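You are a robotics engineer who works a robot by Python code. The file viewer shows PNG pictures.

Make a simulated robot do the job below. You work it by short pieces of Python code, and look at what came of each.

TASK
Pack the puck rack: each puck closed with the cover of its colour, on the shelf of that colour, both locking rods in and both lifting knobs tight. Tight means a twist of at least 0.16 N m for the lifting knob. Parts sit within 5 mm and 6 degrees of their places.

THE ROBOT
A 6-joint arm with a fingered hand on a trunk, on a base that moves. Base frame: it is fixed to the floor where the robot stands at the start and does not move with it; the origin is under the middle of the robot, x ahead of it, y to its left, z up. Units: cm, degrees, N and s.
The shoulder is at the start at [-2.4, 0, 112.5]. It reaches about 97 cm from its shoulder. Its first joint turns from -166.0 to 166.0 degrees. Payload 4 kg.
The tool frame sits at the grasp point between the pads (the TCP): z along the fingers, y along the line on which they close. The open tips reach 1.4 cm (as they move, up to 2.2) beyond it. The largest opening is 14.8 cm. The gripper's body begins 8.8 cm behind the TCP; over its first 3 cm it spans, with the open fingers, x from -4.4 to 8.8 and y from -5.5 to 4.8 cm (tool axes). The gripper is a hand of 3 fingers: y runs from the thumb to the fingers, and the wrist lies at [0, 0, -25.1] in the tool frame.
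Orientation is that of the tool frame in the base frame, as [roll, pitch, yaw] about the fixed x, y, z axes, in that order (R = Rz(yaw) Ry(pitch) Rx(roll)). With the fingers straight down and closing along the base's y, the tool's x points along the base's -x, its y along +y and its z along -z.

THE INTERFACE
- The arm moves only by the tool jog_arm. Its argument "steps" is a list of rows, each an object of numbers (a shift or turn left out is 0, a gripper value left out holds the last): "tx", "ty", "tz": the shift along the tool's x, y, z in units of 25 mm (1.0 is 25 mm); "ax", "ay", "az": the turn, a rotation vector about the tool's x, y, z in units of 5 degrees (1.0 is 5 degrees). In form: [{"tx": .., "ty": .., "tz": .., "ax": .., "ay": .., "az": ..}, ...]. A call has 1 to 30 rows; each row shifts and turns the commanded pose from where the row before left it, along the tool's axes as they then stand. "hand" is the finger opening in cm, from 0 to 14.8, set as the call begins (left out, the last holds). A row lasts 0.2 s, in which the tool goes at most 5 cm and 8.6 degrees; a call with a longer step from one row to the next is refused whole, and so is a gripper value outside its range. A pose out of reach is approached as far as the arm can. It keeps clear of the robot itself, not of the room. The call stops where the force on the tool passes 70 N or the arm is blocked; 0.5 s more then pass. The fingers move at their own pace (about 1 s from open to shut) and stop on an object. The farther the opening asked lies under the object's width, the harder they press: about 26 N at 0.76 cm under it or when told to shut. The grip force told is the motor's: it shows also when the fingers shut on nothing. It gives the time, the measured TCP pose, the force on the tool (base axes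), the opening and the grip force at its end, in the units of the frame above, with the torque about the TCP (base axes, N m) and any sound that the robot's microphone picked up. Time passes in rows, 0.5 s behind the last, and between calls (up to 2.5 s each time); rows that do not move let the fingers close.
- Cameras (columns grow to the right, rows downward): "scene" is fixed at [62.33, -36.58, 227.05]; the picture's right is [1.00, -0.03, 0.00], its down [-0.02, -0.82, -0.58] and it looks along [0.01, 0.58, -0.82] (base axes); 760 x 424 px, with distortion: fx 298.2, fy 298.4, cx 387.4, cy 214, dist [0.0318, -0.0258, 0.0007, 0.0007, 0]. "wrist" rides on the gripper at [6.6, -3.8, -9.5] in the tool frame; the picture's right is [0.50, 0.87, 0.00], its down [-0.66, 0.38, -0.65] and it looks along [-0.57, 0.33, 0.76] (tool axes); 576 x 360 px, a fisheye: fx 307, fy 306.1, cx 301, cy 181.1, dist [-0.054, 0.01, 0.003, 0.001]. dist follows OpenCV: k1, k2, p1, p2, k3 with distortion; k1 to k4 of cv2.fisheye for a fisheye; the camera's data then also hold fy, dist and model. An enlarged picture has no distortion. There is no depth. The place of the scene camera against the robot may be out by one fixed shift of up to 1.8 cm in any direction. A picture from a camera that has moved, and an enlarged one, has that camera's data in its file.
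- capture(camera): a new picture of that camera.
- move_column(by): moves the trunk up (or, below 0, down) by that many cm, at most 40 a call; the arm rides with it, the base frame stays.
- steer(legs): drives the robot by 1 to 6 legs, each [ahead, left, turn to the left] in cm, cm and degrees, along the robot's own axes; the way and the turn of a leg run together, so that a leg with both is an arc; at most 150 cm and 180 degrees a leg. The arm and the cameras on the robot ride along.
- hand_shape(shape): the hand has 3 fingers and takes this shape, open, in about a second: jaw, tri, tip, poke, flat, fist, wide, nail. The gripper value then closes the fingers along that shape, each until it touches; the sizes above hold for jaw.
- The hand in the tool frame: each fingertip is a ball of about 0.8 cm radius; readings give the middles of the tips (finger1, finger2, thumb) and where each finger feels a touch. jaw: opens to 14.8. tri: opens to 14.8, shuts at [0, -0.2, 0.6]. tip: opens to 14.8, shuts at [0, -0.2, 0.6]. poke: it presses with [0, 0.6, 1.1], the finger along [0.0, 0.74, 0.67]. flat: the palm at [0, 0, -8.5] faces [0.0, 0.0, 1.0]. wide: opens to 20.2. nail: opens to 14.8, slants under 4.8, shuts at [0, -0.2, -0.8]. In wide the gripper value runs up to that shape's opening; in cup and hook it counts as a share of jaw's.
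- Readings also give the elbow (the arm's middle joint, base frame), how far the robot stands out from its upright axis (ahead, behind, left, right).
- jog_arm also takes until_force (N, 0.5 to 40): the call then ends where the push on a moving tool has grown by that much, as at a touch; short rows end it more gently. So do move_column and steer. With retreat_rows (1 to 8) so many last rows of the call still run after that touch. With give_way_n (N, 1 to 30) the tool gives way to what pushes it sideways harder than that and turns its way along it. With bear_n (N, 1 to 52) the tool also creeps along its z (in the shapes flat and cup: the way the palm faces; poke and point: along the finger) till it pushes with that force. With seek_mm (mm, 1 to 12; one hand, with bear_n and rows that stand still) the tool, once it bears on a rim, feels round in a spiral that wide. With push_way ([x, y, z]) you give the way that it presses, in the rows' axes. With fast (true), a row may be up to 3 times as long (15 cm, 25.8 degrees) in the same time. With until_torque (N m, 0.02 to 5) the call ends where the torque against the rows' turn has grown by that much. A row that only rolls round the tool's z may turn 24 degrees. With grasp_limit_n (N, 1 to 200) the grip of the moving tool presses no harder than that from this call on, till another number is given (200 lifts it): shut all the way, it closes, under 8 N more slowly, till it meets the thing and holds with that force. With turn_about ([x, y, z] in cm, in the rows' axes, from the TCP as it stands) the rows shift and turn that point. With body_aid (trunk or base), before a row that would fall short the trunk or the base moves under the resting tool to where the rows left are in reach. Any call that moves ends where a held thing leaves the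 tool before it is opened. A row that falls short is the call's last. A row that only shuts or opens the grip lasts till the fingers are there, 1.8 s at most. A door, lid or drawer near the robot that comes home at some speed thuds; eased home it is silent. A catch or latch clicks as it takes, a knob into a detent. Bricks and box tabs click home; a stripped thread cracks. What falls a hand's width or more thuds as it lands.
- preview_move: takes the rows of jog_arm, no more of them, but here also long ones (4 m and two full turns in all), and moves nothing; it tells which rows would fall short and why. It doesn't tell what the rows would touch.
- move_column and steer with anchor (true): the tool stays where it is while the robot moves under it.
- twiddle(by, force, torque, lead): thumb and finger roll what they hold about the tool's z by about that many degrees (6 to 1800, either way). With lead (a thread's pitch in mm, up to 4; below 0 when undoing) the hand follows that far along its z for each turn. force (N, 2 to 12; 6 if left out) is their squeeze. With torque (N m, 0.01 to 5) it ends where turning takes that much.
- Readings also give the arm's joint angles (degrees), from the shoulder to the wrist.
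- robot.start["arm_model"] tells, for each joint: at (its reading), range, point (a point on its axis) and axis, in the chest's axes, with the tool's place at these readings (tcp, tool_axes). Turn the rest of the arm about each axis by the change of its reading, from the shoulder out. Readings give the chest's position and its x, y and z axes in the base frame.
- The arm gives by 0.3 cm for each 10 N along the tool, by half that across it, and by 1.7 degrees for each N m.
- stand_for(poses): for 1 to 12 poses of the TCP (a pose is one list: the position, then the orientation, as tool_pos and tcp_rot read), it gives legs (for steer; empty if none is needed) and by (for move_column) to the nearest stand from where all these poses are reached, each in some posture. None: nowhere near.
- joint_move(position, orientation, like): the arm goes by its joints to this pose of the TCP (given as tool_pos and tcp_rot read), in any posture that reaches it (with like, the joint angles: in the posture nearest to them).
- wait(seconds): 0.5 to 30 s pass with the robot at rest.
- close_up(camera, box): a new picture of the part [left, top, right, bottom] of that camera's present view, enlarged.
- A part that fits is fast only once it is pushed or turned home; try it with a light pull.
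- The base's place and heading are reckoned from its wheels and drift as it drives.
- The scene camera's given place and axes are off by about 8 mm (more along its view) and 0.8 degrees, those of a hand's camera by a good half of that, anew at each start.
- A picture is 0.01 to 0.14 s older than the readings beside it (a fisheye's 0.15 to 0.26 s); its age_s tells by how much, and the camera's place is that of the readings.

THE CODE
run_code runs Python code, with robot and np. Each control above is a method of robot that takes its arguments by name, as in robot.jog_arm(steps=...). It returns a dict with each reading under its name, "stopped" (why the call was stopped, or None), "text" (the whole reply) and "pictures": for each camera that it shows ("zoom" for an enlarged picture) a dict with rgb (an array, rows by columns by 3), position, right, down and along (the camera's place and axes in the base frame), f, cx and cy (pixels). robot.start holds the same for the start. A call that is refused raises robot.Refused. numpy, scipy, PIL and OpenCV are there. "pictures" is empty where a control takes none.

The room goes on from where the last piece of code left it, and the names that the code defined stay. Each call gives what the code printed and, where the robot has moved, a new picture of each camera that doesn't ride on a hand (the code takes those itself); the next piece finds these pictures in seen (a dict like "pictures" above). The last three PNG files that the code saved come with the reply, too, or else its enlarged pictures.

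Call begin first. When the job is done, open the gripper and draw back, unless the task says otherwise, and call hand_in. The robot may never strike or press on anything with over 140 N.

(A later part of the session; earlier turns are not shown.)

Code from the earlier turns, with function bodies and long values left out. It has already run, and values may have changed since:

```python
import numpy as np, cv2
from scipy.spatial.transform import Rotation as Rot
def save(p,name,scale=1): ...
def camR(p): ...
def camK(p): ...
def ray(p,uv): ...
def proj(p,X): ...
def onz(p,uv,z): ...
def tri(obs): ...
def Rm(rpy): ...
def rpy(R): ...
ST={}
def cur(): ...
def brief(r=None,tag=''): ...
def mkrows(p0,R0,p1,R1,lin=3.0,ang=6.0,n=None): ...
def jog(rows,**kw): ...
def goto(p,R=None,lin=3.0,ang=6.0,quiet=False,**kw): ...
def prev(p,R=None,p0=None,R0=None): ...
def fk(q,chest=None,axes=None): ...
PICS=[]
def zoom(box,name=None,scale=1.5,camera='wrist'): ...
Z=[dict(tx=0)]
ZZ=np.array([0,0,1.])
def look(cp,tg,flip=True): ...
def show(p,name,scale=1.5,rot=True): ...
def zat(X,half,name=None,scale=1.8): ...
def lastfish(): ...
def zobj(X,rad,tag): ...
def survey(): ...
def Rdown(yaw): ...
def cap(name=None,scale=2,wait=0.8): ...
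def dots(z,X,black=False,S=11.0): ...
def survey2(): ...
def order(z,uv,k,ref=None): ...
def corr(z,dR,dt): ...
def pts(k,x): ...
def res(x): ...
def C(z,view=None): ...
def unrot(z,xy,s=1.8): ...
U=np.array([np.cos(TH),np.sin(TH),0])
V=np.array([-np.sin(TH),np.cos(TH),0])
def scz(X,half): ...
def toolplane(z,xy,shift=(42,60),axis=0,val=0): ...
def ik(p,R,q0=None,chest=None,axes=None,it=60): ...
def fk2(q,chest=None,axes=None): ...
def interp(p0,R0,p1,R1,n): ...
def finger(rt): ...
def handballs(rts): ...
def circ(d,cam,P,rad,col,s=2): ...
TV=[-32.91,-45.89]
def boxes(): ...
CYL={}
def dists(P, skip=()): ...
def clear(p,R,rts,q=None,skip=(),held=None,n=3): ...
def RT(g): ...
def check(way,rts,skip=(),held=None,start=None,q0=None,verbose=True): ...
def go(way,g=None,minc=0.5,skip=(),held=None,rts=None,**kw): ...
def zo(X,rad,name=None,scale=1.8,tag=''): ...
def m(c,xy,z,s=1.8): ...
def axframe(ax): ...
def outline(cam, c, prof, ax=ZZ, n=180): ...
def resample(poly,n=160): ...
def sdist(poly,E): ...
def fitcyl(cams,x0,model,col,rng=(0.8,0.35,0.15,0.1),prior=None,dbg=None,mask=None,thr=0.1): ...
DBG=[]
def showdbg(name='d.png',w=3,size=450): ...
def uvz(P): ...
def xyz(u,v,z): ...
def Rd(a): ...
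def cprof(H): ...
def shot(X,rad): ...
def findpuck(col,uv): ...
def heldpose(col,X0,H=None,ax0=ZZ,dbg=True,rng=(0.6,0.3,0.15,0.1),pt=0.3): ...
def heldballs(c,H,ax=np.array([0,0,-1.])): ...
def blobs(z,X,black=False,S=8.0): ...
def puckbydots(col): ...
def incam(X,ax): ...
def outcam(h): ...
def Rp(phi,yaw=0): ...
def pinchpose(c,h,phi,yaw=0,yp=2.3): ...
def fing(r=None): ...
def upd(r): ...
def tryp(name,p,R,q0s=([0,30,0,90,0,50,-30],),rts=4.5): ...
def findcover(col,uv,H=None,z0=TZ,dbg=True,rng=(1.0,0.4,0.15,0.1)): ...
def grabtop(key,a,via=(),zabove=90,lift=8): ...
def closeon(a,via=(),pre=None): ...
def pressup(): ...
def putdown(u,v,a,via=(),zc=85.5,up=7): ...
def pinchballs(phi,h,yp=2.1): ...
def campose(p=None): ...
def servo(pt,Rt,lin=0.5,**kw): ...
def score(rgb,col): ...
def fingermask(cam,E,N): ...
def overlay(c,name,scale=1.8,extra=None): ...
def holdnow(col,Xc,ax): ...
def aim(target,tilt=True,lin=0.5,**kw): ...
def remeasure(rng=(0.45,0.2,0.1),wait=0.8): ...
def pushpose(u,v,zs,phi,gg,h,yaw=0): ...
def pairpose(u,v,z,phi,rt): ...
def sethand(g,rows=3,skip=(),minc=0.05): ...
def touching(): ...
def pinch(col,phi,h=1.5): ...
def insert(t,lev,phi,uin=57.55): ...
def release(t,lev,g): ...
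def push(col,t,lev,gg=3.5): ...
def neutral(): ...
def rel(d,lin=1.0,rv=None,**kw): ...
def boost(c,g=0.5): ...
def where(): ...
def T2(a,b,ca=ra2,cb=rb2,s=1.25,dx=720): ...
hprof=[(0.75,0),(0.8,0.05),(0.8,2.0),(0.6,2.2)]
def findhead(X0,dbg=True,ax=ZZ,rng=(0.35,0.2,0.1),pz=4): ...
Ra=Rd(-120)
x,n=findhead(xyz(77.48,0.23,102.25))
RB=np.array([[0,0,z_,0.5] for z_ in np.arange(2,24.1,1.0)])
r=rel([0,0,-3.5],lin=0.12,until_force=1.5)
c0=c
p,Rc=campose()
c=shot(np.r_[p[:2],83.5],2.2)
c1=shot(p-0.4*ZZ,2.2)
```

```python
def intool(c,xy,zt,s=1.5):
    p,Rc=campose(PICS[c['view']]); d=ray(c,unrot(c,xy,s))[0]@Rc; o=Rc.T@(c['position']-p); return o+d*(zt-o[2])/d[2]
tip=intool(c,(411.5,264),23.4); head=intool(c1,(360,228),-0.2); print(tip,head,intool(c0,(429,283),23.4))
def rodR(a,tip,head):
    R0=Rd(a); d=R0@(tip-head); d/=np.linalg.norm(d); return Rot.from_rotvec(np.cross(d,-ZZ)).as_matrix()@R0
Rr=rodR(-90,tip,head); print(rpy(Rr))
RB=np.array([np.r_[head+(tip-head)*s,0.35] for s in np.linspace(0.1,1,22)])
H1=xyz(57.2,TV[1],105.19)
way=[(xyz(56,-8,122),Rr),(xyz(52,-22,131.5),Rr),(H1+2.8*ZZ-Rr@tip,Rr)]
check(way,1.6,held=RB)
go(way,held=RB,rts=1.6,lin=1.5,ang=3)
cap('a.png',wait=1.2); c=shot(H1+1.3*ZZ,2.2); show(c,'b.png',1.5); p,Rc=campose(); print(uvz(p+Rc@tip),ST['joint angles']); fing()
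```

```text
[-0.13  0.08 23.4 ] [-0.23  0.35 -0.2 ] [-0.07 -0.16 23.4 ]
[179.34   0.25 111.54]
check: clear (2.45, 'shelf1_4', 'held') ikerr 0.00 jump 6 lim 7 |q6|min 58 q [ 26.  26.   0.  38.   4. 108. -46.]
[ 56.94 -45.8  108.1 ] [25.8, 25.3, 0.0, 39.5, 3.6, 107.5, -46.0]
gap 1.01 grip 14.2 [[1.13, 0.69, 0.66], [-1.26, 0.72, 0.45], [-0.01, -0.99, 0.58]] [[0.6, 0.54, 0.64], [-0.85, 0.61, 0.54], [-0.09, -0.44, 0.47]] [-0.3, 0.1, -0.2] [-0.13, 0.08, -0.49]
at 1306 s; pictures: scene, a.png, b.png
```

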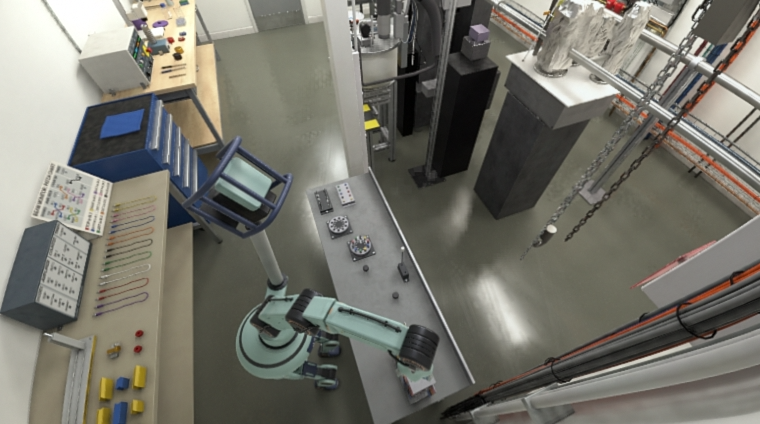

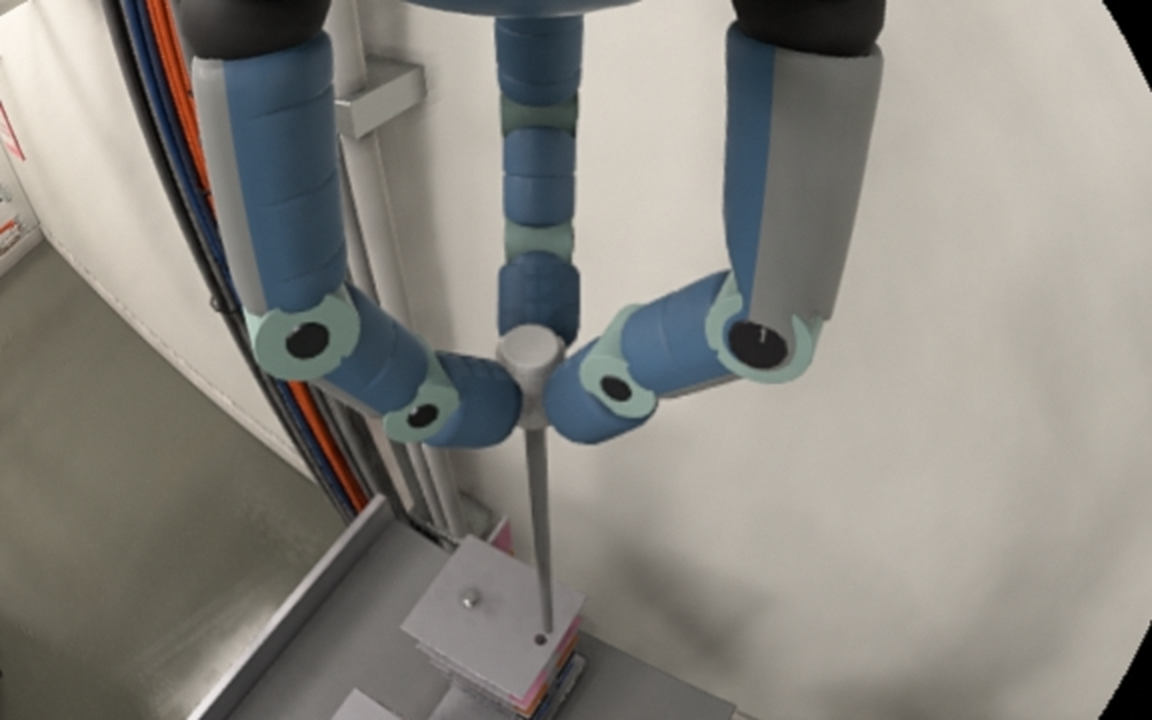

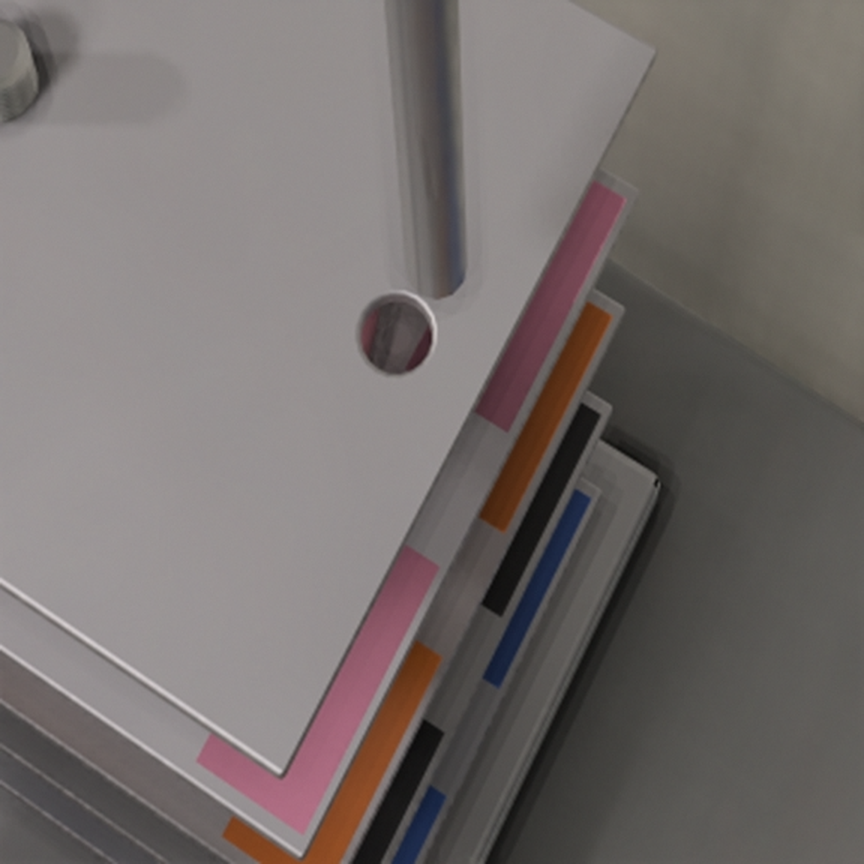

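```python
def tiphole(c,txy,hxy,zh=105.19,s=1.5):
    global tip
    p,Rc=campose(PICS[c['view']]); tip=intool(c,txy,23.4,s); T=p+Rc@tip; Hh=onz(c,unrot(c,hxy,s),zh)[0]; Hd=p+Rc@head
    print('tip tool',tip,'tip',uvz(T),'hole',uvz(Hh),'head',uvz(Hd),'tip->hole',uvz(Hh)-uvz(T)); return T,Hh,Hd
T,Hh,Hd=tiphole(c,(437,266),(397,333))
rel(Hh+0.8*ZZ-T,lin=0.4); cap(wait=1.2); c=shot(H1+0.3*ZZ,1.6); show(c,'b.png',1.5); p,Rc=campose(); print(uvz(p+Rc@tip),(np.array(c['rgb'].shape[1::-1])-proj(c,[p+Rc@tip,H1]))*1.5)
```

```text
tip tool [-0.25 -0.01 23.4 ] tip [ 56.85 -45.92 108.1 ] hole [ 57.31 -45.83 105.19] head [ 56.97 -45.69 131.7 ] tip->hole [ 0.46  0.09 -2.91]
[ 57.34 -45.89 106.15] [[391.09 265.15]
 [404.06 301.16]]
at 1309 s; pictures: scene, b.png
```

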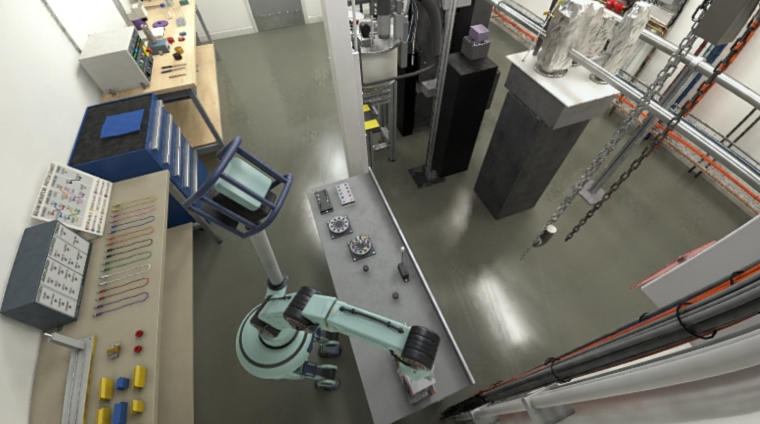

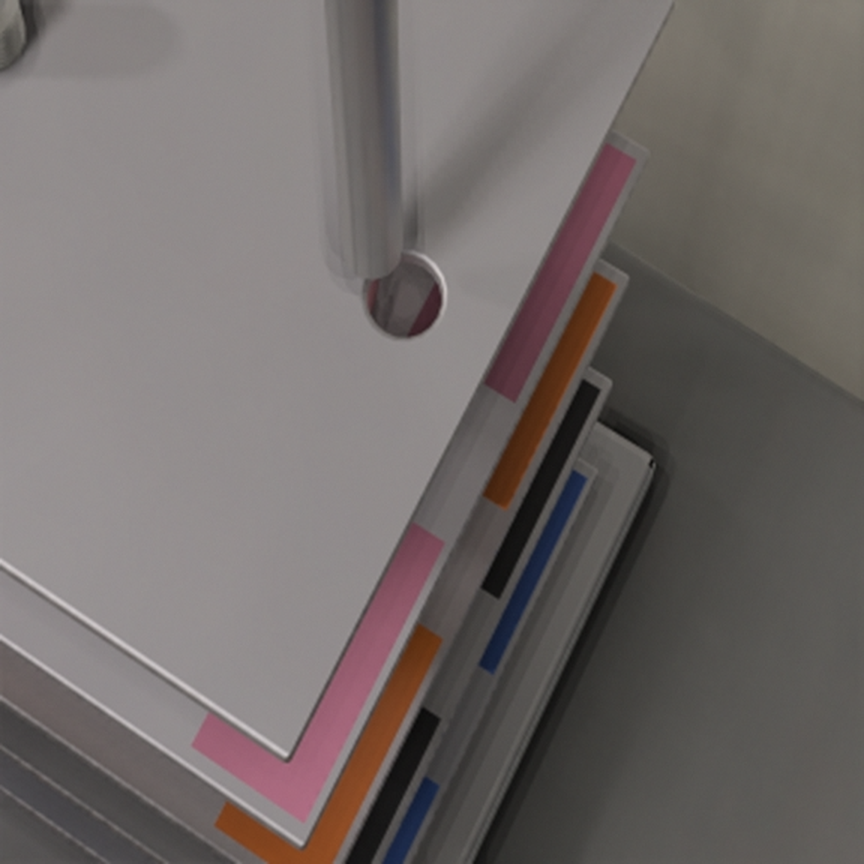

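```python
ims=[]
for i in range(4):
    cap(wait=0.7); c=shot(H1+0.3*ZZ,1.6); im=cv2.resize(cv2.rotate(c['rgb'],cv2.ROTATE_180),None,fx=1.5,fy=1.5,interpolation=cv2.INTER_CUBIC); ims.append(im[100:400,250:550]); fing()
save(np.hstack(ims),'a.png',1.2); show(c,'b.png',1.5)
```

```text
gap 0.96 grip 13.7 [[1.13, 0.69, 0.66], [-1.26, 0.72, 0.45], [-0.01, -1.02, 0.62]] [[0.56, 0.63, 0.66], [-0.82, 0.78, 0.41], [-0.18, -0.45, 0.57]] [-0.1, -0.3, -0.2] [0.03, -0.06, -0.33]
gap 1.05 grip 13.8 [[1.13, 0.69, 0.66], [-1.26, 0.72, 0.45], [-0.02, -0.92, 0.51]] [[0.6, 0.56, 0.6], [-0.82, 0.69, 0.54], [-0.12, -0.53, 0.6]] [0.1, -0.8, -1.6] [0.42, -0.3, -0.48]
gap 1.01 grip 13.8 [[1.13, 0.69, 0.66], [-1.26, 0.72, 0.45], [-0.02, -0.92, 0.51]] [[0.61, 0.58, 0.66], [-0.83, 0.75, 0.57], [-0.07, -0.48, 0.48]] [0.0, -0.3, -0.7] [-0.26, 0.09, -0.52]
gap 1.0 grip 13.8 [[1.13, 0.69, 0.66], [-1.26, 0.72, 0.45], [-0.02, -0.92, 0.51]] [[0.58, 0.65, 0.61], [-0.81, 0.71, 0.56], [-0.14, -0.41, 0.52]] [0.6, -0.1, -1.0] [0.1, 0.16, -0.66]
at 1312 s; pictures: scene, a.png, b.png
```

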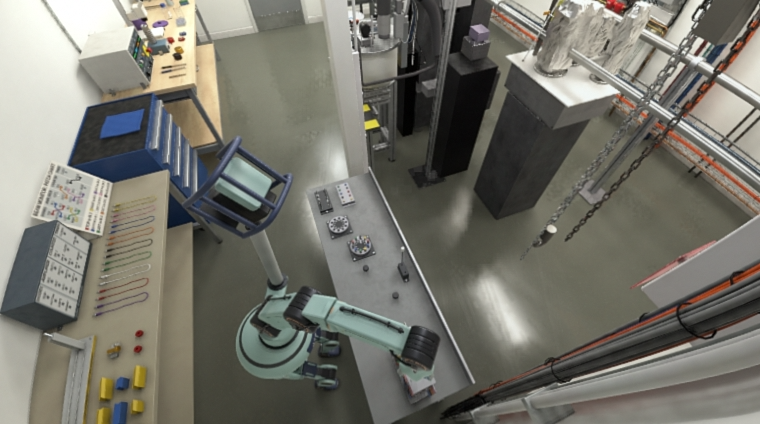

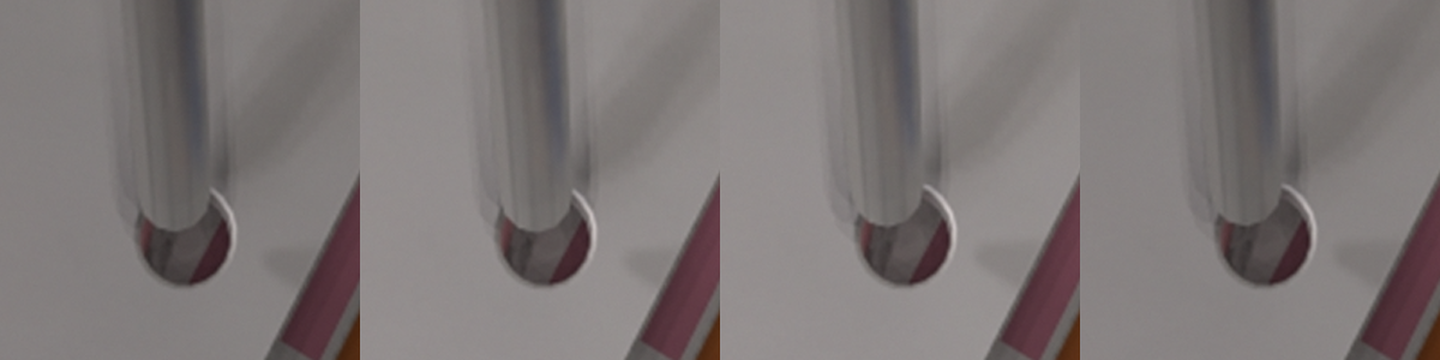

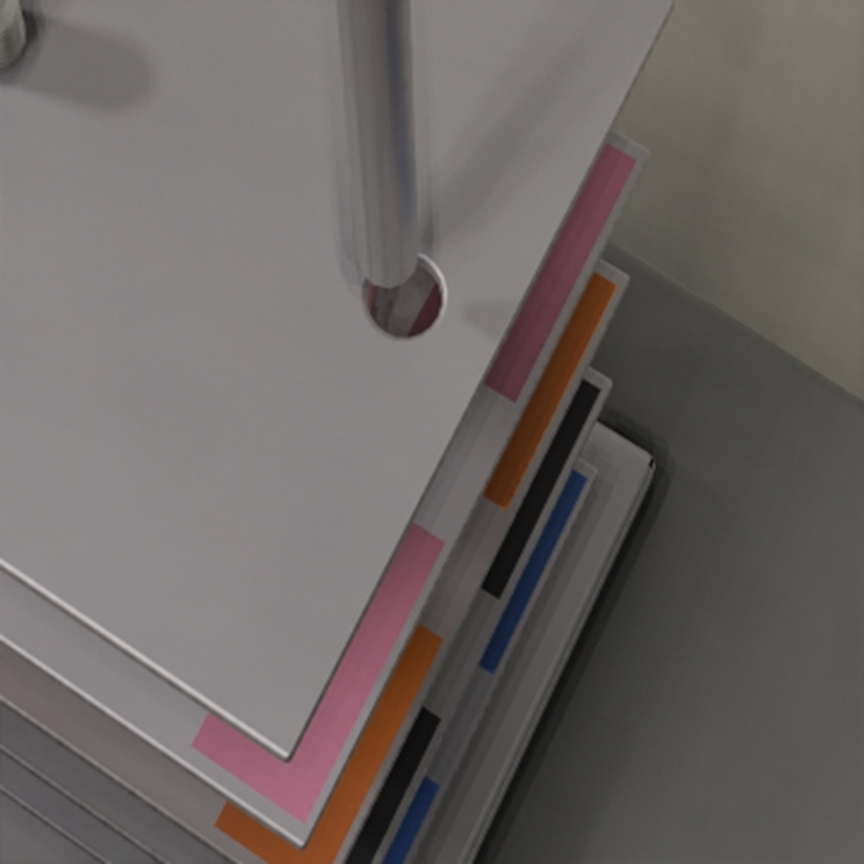

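```python
T,Hh,Hd=tiphole(c,(388,258),(405,295)); d=Hh-T
rel([d[0],d[1],-0.3],lin=0.2,rest=2)
r=rel([0,0,-3.0],lin=0.12,until_force=1.5); print(r['stopped']); cap(); fing(); p,Rc=campose(); print(uvz(p+Rc@tip))
c=shot(H1+0.3*ZZ,1.6); show(c,'b.png',1.5)
```

```text
tip tool [-0.28  0.04 23.4 ] tip [ 57.39 -45.92 106.15] hole [ 57.2  -45.94 105.19] head [ 57.49 -45.67 129.75] tip->hole [-0.18 -0.02 -0.96]
None
gap 1.09 grip 14.2 [[1.07, 0.77, 0.62], [-1.26, 0.72, 0.45], [0.0, -1.02, 0.51]] [[0.58, 0.68, 0.53], [-0.84, 0.68, 0.47], [-0.08, -0.46, 0.56]] [0.5, 0.3, 0.5] [-0.09, 0.1, -0.63]
[ 57.42 -45.97 102.59]
at 1319 s; pictures: scene, b.png
```

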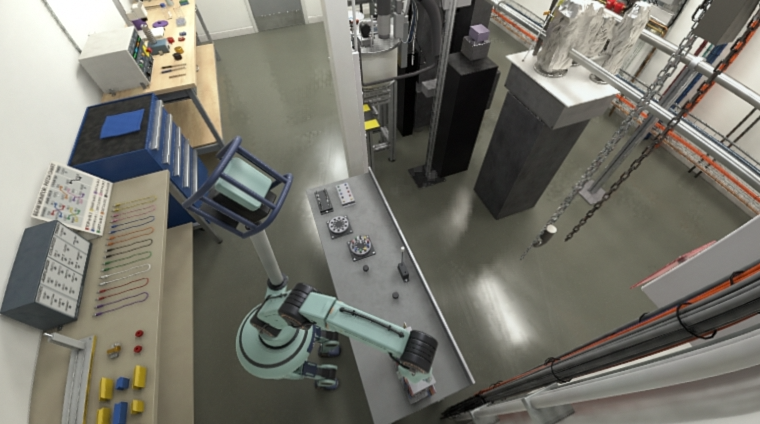

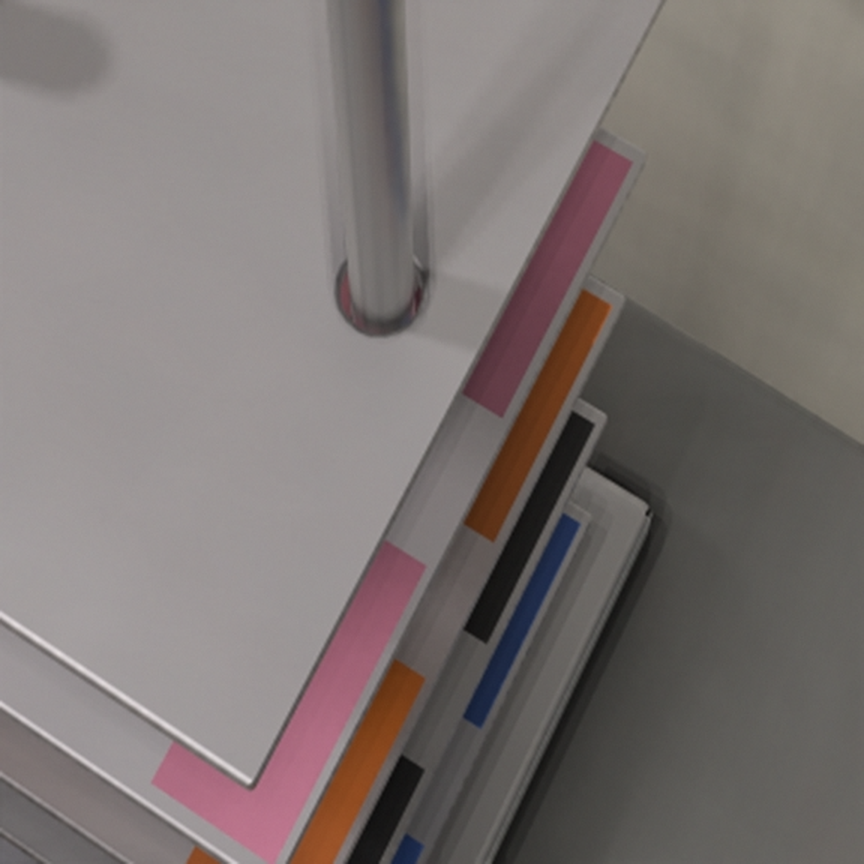

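```python
def feed(t,stops,f=2.0):
    for zt in stops:
        p,Rc=campose(); p2,_=cur(); pm=(p+p2)/2; Hd=uvz(pm+Rc@head); Tz=uvz(pm+Rc@tip)[2]
        e=0.7*((57.2-Hd[0])*U+(TV[t]-Hd[1])*V)
        if np.linalg.norm(e)>0.08: rel(e,lin=0.1)
        r=rel([0,0,zt-Tz],lin=0.18,until_force=f); cap(); p,Rc=campose()
        print('head',uvz(p+Rc@head),'tip z %.2f'%uvz(p+Rc@tip)[2],ST['mean force'],ST['torque'],r['stopped'] is not None)
        if r['stopped']: return False
    return True
feed(1,[98.0,93.0,88.0,84.6])
fing(); show(lastfish(),'a.png',2)
```

```text
head [ 57.18 -45.79 121.53] tip z 97.93 [-0.23, -0.04, -0.28] [0.02, 0.0, 0.02] False
head [ 57.28 -46.04 116.51] tip z 92.90 [0.09, 0.07, -1.0] [0.07, 0.03, 0.01] False
head [ 57.28 -45.81 111.77] tip z 88.17 [-0.07, 0.34, -0.26] [0.03, 0.04, 0.02] False
head [ 57.2  -46.02 108.22] tip z 84.62 [-0.13, 0.19, -0.3] [0.04, -0.05, 0.01] False
gap 1.09 grip 13.7 [[1.06, 0.73, 0.54], [-1.3, 0.89, 0.44], [-0.03, -1.04, 0.48]] [[0.55, 0.62, 0.56], [-0.93, 0.71, 0.57], [-0.11, -0.46, 0.51]] [-0.3, 0.6, -0.8] [-0.13, 0.19, -0.3]
at 1348 s; pictures: scene, a.png
```

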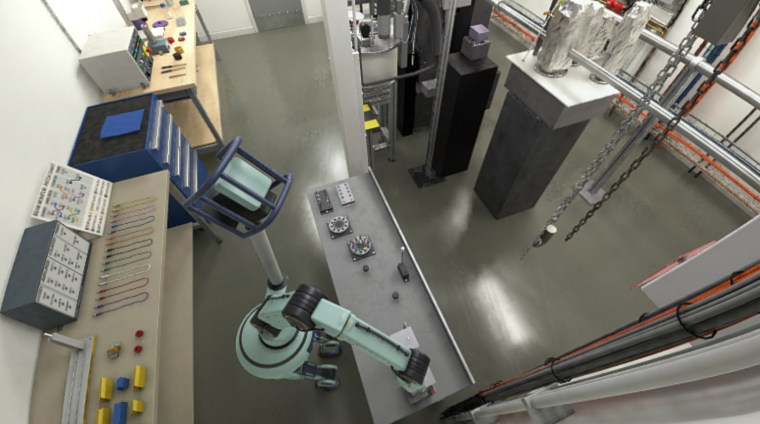

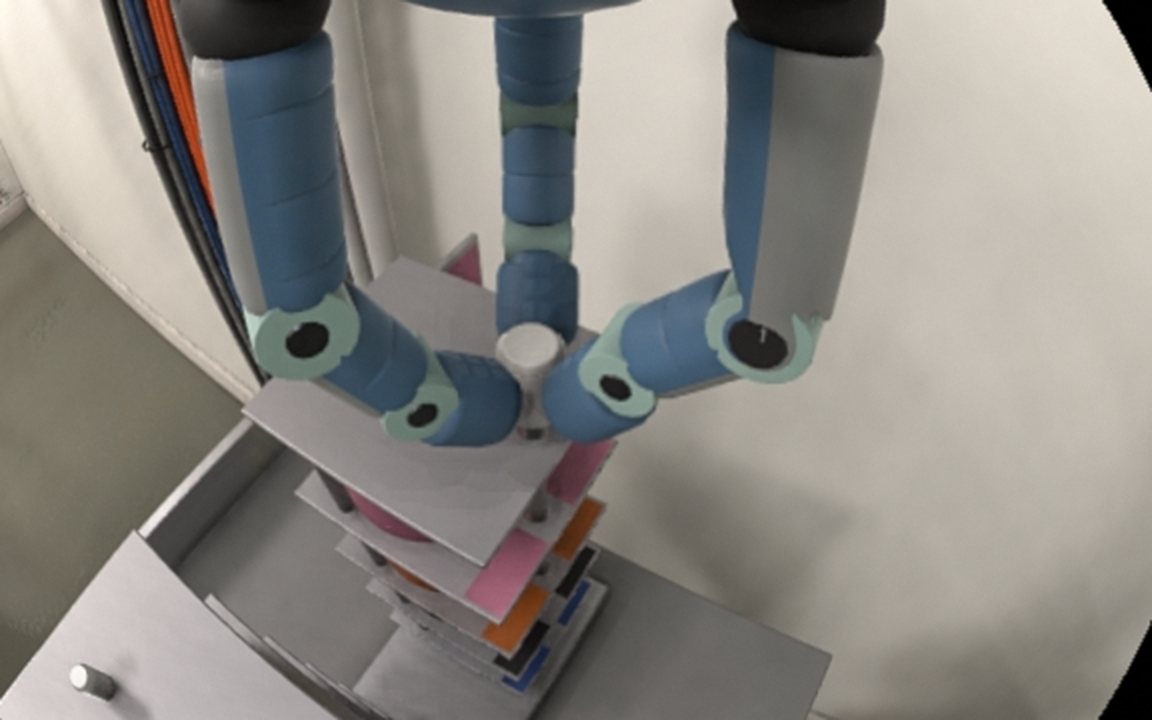

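```python
def seat():
    r=rel([0,0,-1.4],lin=0.08,until_force=3); cap(); p,Rc=campose(); print('head top',uvz(p+Rc@head),r['stopped'] is not None,ST['mean force']); fing()
    assert r['stopped']
    jog(Z*6,bear_n=6); cap(wait=0.5); p,Rc=campose(); print('pressed',uvz(p+Rc@head),ST['mean force'])
    rel([0,0,0.15],lin=0.1); jog(Z*5,hand=4.0); fing(); assert not touching()
    rel([0,0,4.5],lin=0.8,until_force=4); cap()
seat(); x,n=findhead(H1,pz=0.3); print(uvz(x),n); showdbg(size=576)
CYL['rodR']=(57.2,TV[1],0.8,105.19,107.4); CYL['rodRs']=(57.2,TV[1],0.3,83.5,105.2)
```

```text
head top [ 57.29 -45.93 107.2 ] True [0.09, 0.2, 0.25]
gap 1.09 grip 13.7 [[1.06, 0.73, 0.54], [-1.3, 0.89, 0.44], [-0.03, -1.04, 0.48]] [[0.58, 0.63, 0.52], [-0.87, 0.71, 0.49], [-0.09, -0.51, 0.49]] [-0.7, 0.7, 0.9] [0.09, 0.2, 0.25]
pressed [ 57.21 -45.97 107.09] [0.54, 0.15, 4.71]
gap 4.11 grip 0.1 [[2.44, 1.38, 0.64], [-2.35, 1.43, 0.48], [-0.05, -2.81, 0.66]] None [-0.2, -0.7, 0.8] [0.02, 0.07, 0.85]
[ 57.19 -46.01 105.19] 163
at 1360 s; pictures: scene, d.png
```

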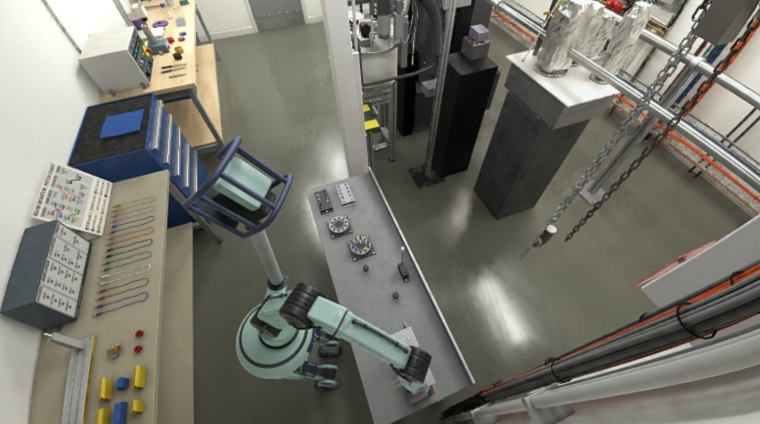

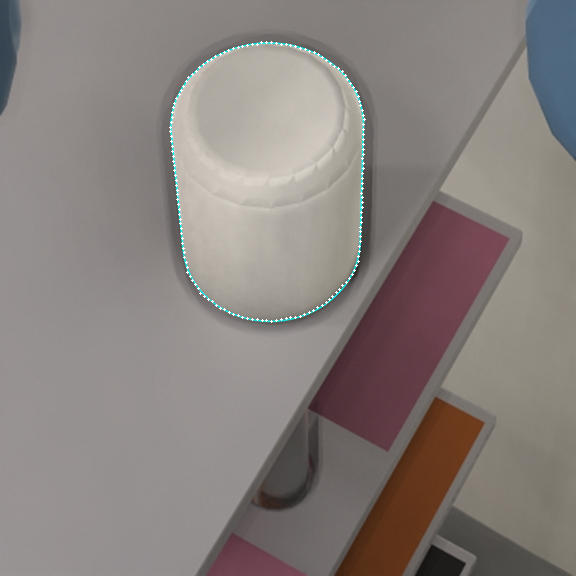

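```python
Ra=Rd(-90)
go([(xyz(57,-44,114),Ra),(xyz(60,-10,114),Ra),(xyz(76.9,4.39,111),Ra),(xyz(76.9,4.39,108.5),Ra)])
cap(); x,n=findhead(xyz(76.9,4.39,102.25)); g=uvz(x); print(g,n); assert n>80
r=servo(xyz((g[0]+77.11)/2,(g[1]+4.62)/2,104.15),Ra,lin=0.5,until_force=3); assert not r['stopped']
jog(Z*5,hand=0,grasp_limit_n=14); cap(); fing(); print(uvz(campose()[0])); del CYL['rod1']
assert 0.8<ST['finger_gap']<1.5
r=rel([0,0,3],lin=0.3,until_force=4); assert not r['stopped']
r=rel([0,0,5],lin=0.5,until_force=4); assert not r['stopped']
RB=np.array([[0,0,z_,0.5] for z_ in np.arange(2,24.1,1.0)])
go([(xyz(72,4,113),Ra),(xyz(61,-3,112),Ra)],held=RB,rts=1.6,lin=1.2,ang=3,minc=0.3)
cap(wait=1.2); p,Rc=campose(); c=shot(p-23.4*ZZ,2.2); show(c,'a.png',1.5); c1=shot(p-0.4*ZZ,2.2); show(c1,'b.png',1.5); DBG.clear()
```

```text
[ 76.79   4.47 102.55] 157
gap 1.18 grip 14.2 [[1.05, 0.66, 0.41], [-1.39, 0.77, 0.48], [0.0, -1.01, 0.49]] [[0.54, 0.44, 0.51], [-0.88, 0.67, 0.48], [-0.14, -0.48, 0.47]] [0.1, -1.2, 0.3] [0.14, -0.02, 0.14]
[ 77.11   4.54 103.92]
at 1384 s; pictures: scene, a.png, b.png
```

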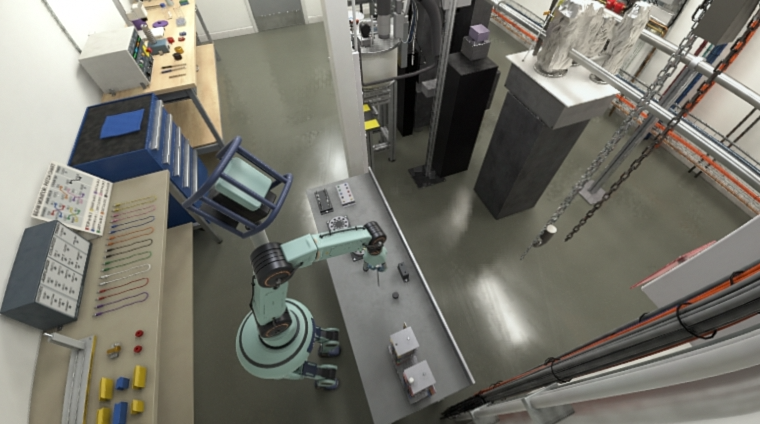

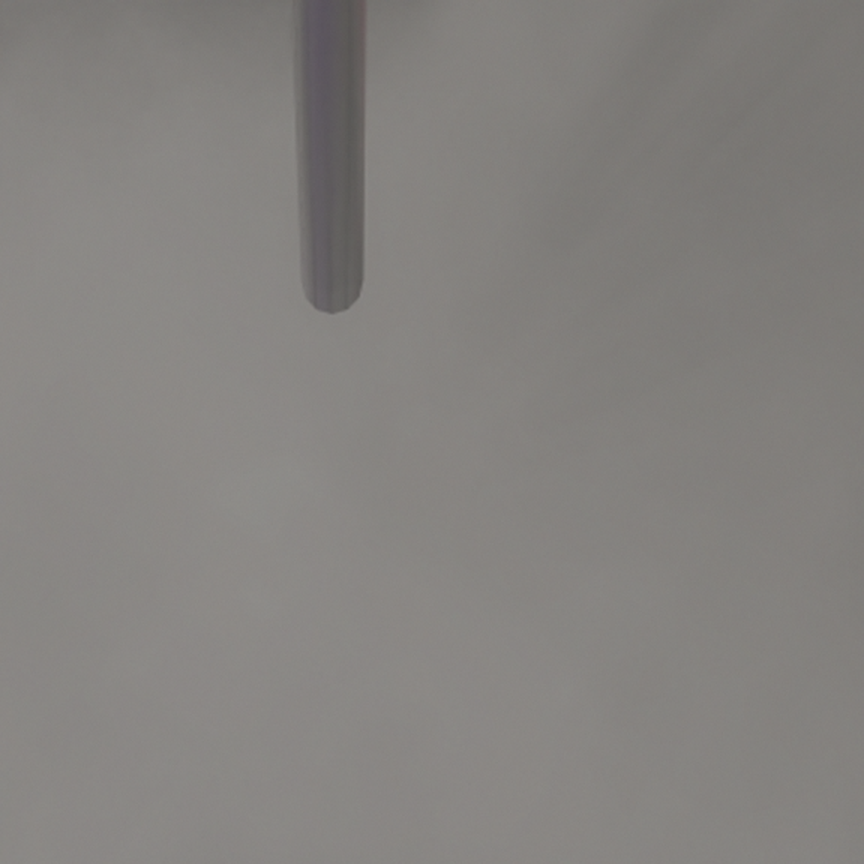

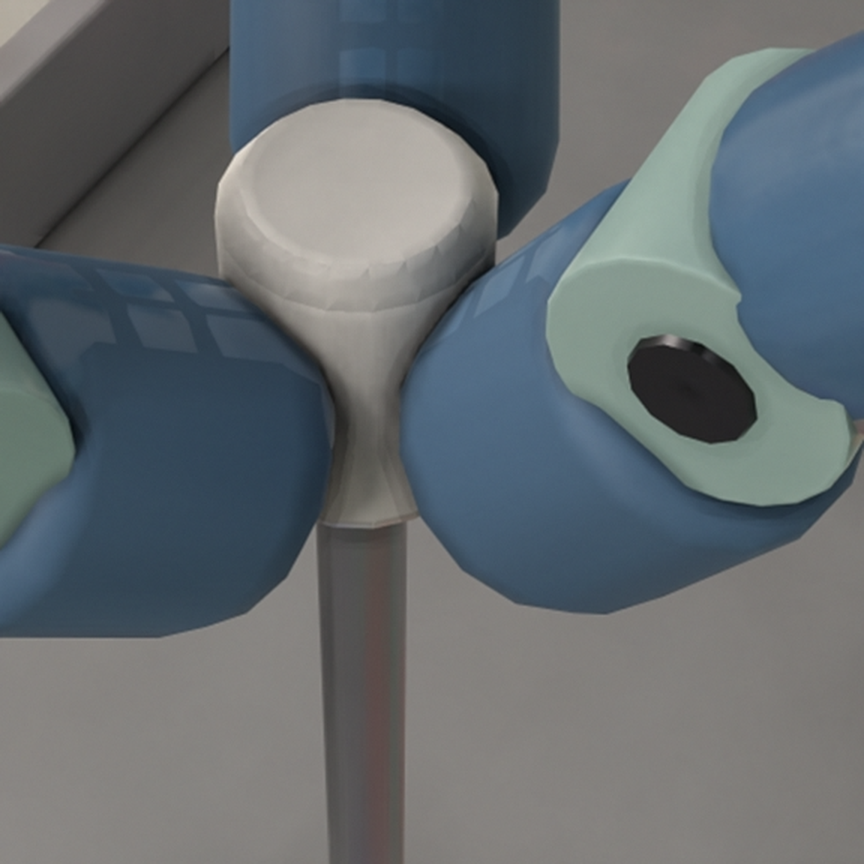

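```python
TD=23.05
tip=intool(c,(332,282),TD); head=intool(c1,(356,184),-0.6); print(tip,head)
def tiphole(c,txy,hxy,zh=105.19,s=1.5):
    global tip
    p,Rc=campose(PICS[c['view']]); tip=intool(c,txy,TD,s); T=p+Rc@tip; Hh=onz(c,unrot(c,hxy,s),zh)[0]; Hd=p+Rc@head
    print('tip tool',tip,'tip',uvz(T),'hole',uvz(Hh),'head',uvz(Hd),'tip->hole',uvz(Hh)-uvz(T)); return T,Hh,Hd
Rr=rodR(-90,tip,head); RB=np.array([np.r_[head+(tip-head)*s,0.35] for s in np.linspace(0.1,1,22)])
H0=xyz(57.2,TV[0],105.19)
way=[(xyz(56,-8,122),Rr),(xyz(54,-20,131),Rr),(H0+2.8*ZZ-Rr@tip,Rr)]
go(way,held=RB,rts=1.6,lin=1.5,ang=3); cap(); p,Rc=campose(); rel(H0+1.2*ZZ-(p+Rc@tip),lin=0.3,until_force=2)
cap(wait=2); c=shot(H0+0.3*ZZ,1.6); show(c,'b.png',1.5); p,Rc=campose(); print(uvz(p+Rc@tip),ST['joint angles'])
```

```text
[ 0.26  0.48 23.05] [-0.2   0.35 -0.6 ]
[ 57.23 -33.1  106.48] [12.6, 7.2, 0.0, 70.3, 0.6, 94.7, -34.3]
at 1395 s; pictures: scene, b.png
```

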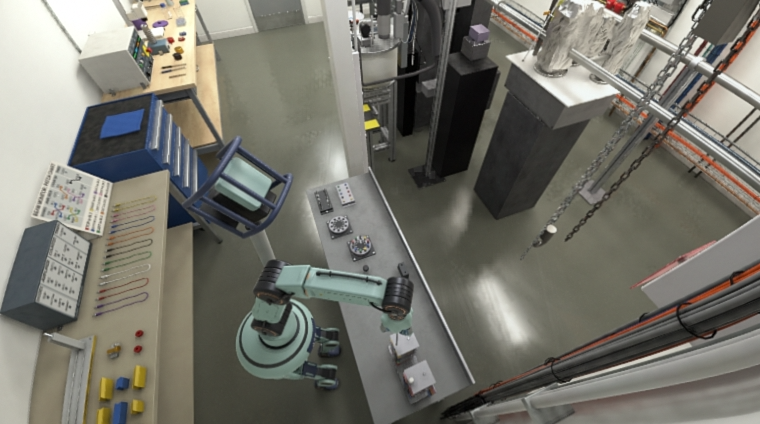

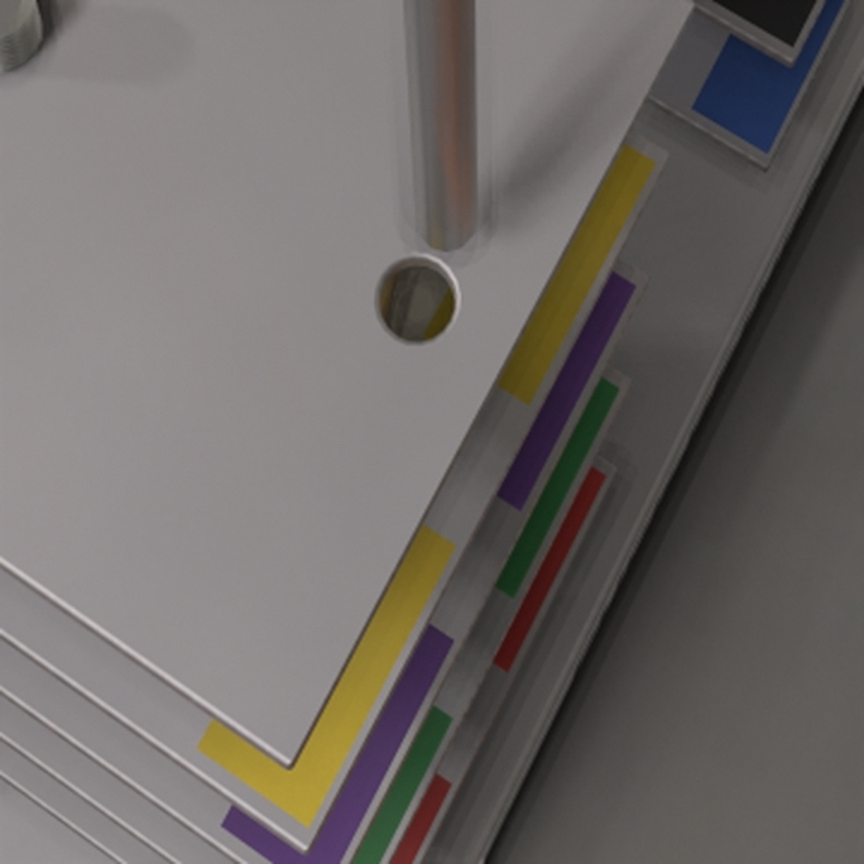

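```python
T,Hh,Hd=tiphole(c,(445,217),(418,299)); d=Hh-T
rel([d[0],d[1],d[2]+0.8],lin=0.15); cap(wait=2); c=shot(H0+0.3*ZZ,1.6); show(c,'b.png',1.5); p,Rc=campose(); print(uvz(p+Rc@tip))
```

```text
tip tool [-0.11  0.37 23.05] tip [ 57.12 -33.47 106.49] hole [ 57.14 -32.99 105.19] head [ 57.24 -33.08 130.13] tip->hole [ 0.02  0.47 -1.3 ]
[ 57.24 -32.76 105.86]
at 1399 s; pictures: scene, b.png
```

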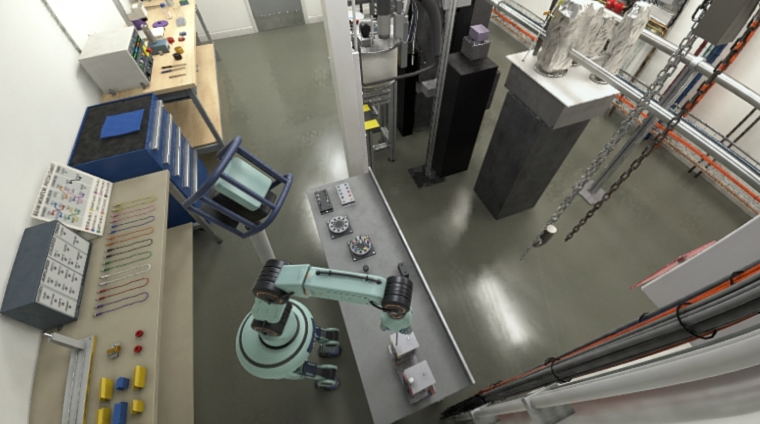

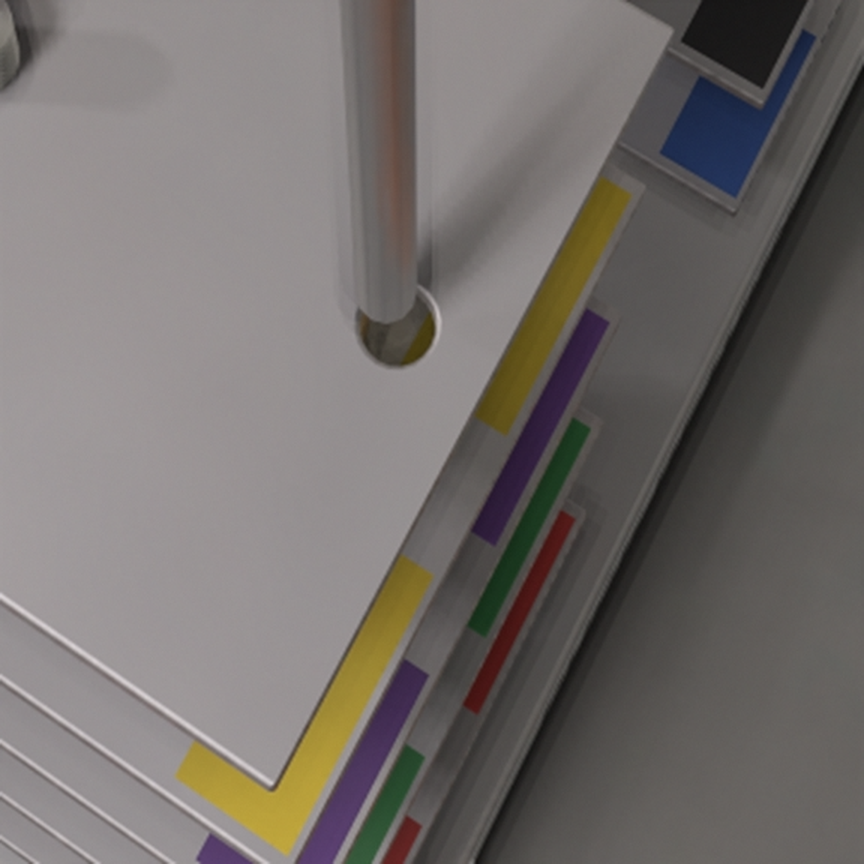

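```python
T,Hh,Hd=tiphole(c,(385,291),(398,324)); d=Hh-T
rel([d[0]*0.8,d[1]*0.8,-0.1],lin=0.2,rest=2)
r=rel([0,0,-3.0],lin=0.12,until_force=1.5); print(r['stopped']); cap(); p,Rc=campose(); print(uvz(p+Rc@tip))
c=shot(H0+0.3*ZZ,1.6); show(c,'b.png',1.2)
if not r['stopped'] and feed(0,[98.0,93.0,88.0,84.7]):
    seat(); x,n=findhead(H0,pz=0.3); print(uvz(x),n); showdbg(size=576)
    CYL['rodL']=(57.2,TV[0],0.8,105.19,107.4); CYL['rodLs']=(57.2,TV[0],0.3,83.5,105.2)
```

```text
tip tool [-0.11  0.44 23.05] tip [ 57.32 -32.76 105.86] hole [ 57.15 -32.73 105.19] head [ 57.36 -32.46 129.51] tip->hole [-0.17  0.03 -0.67]
stopped in row 6: the force on the tool changed by as much as was asked; the commanded pose now lies on the row's line, as far along as the tool got
[ 57.26 -33.01 105.39]
at 1402 s; pictures: scene, b.png
```

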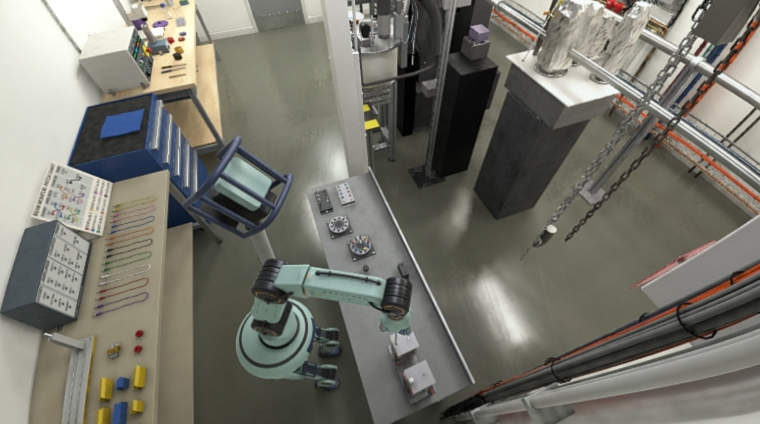

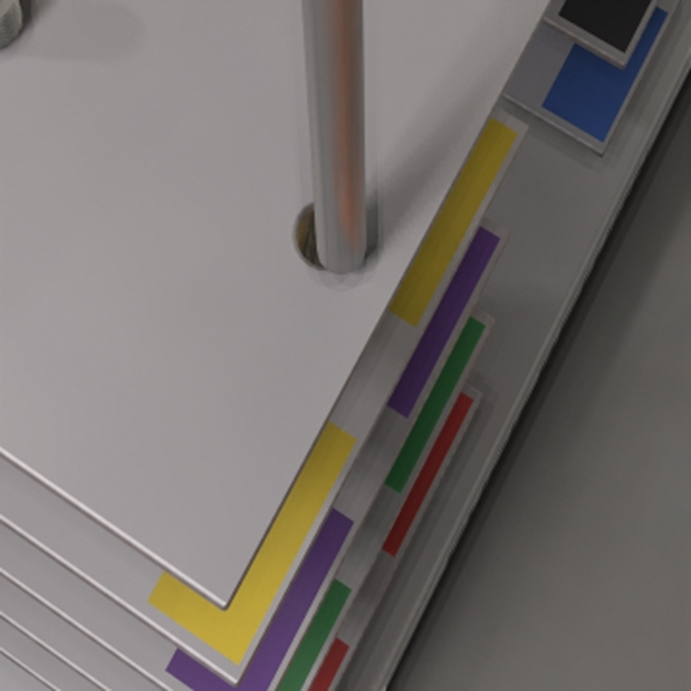

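```python
T,Hh,Hd=tiphole(c,(340,246),(326,235),s=1.2); d=Hh-T
rel([0,0,0.35],lin=0.15); rel([d[0]*0.7,d[1]*0.7,0],lin=0.1); cap(wait=2); c=shot(H0+0.3*ZZ,1.6); show(c,'b.png',1.5); p,Rc=campose(); print(uvz(p+Rc@tip))
```

```text
tip tool [-0.05  0.21 23.05] tip [ 57.03 -32.95 105.39] hole [ 57.27 -33.02 105.19] head [ 57.25 -32.66 129.03] tip->hole [ 0.24 -0.07 -0.2 ]
[ 57.03 -32.69 105.8 ]
at 1406 s; pictures: scene, b.png
```

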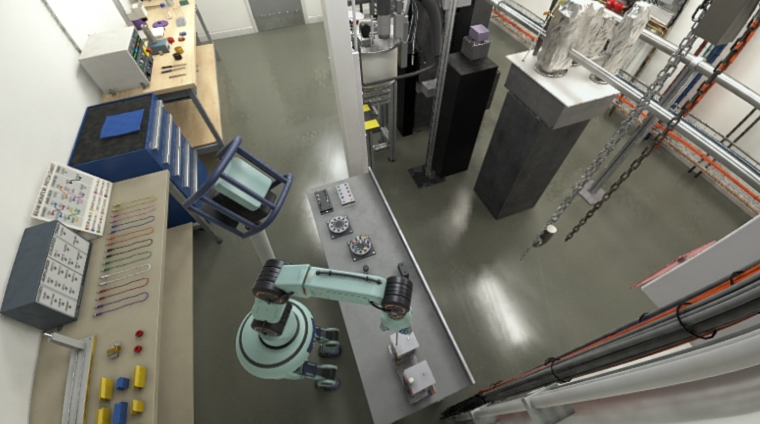

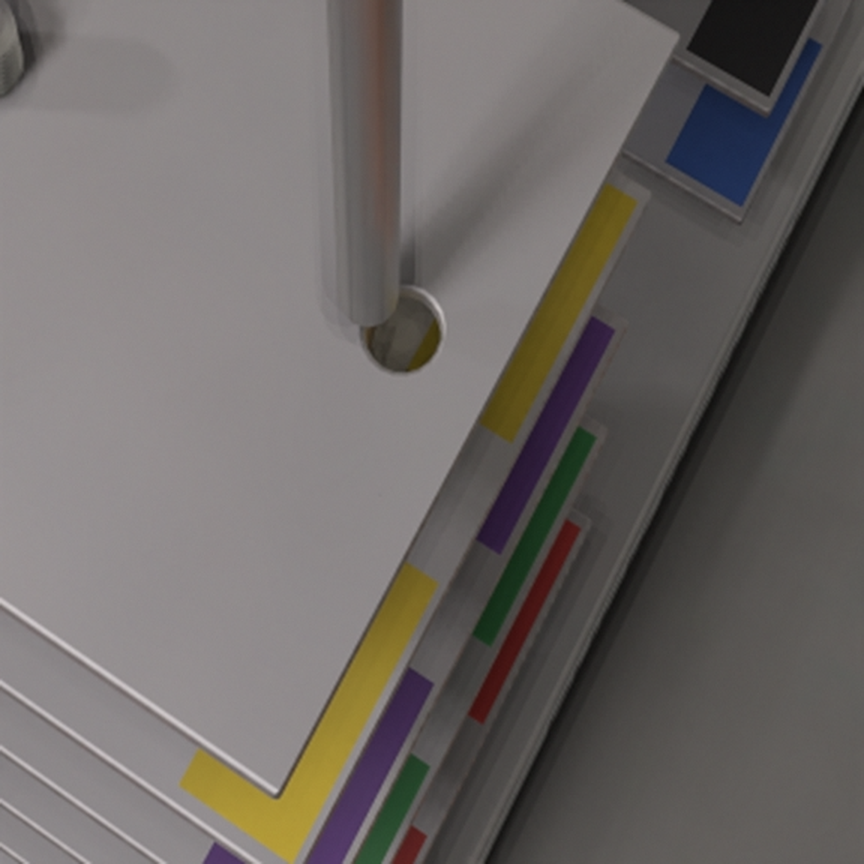

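```python
T,Hh,Hd=tiphole(c,(367,294),(403,329)); d=Hh-T
rel([d[0]*0.45,d[1]*0.45,0],lin=0.1,rest=2)
ok=False
for i in range(5):
    r=rel([0,0,-1.6],lin=0.1,until_force=1.5); cap(wait=0.5); p,Rc=campose(); print(uvz(p+Rc@tip),r['stopped'] is not None)
    c=shot(H0+0.3*ZZ,1.6); DBG.append(cv2.rotate(c['rgb'],cv2.ROTATE_180)[100:330,150:380])
    if not r['stopped']: ok=True; break
    if i<4: rel([0,0,0.4],lin=0.15,rest=2)
showdbg(w=5,size=300); print(ok)
```

```text
tip tool [-0.08  0.69 23.05] tip [ 57.5  -32.72 105.8 ] hole [ 57.12 -32.77 105.19] head [ 57.27 -32.46 129.45] tip->hole [-0.38 -0.05 -0.61]
[ 57.49 -32.93 104.23] False
True
at 1412 s; pictures: scene, d.png
```

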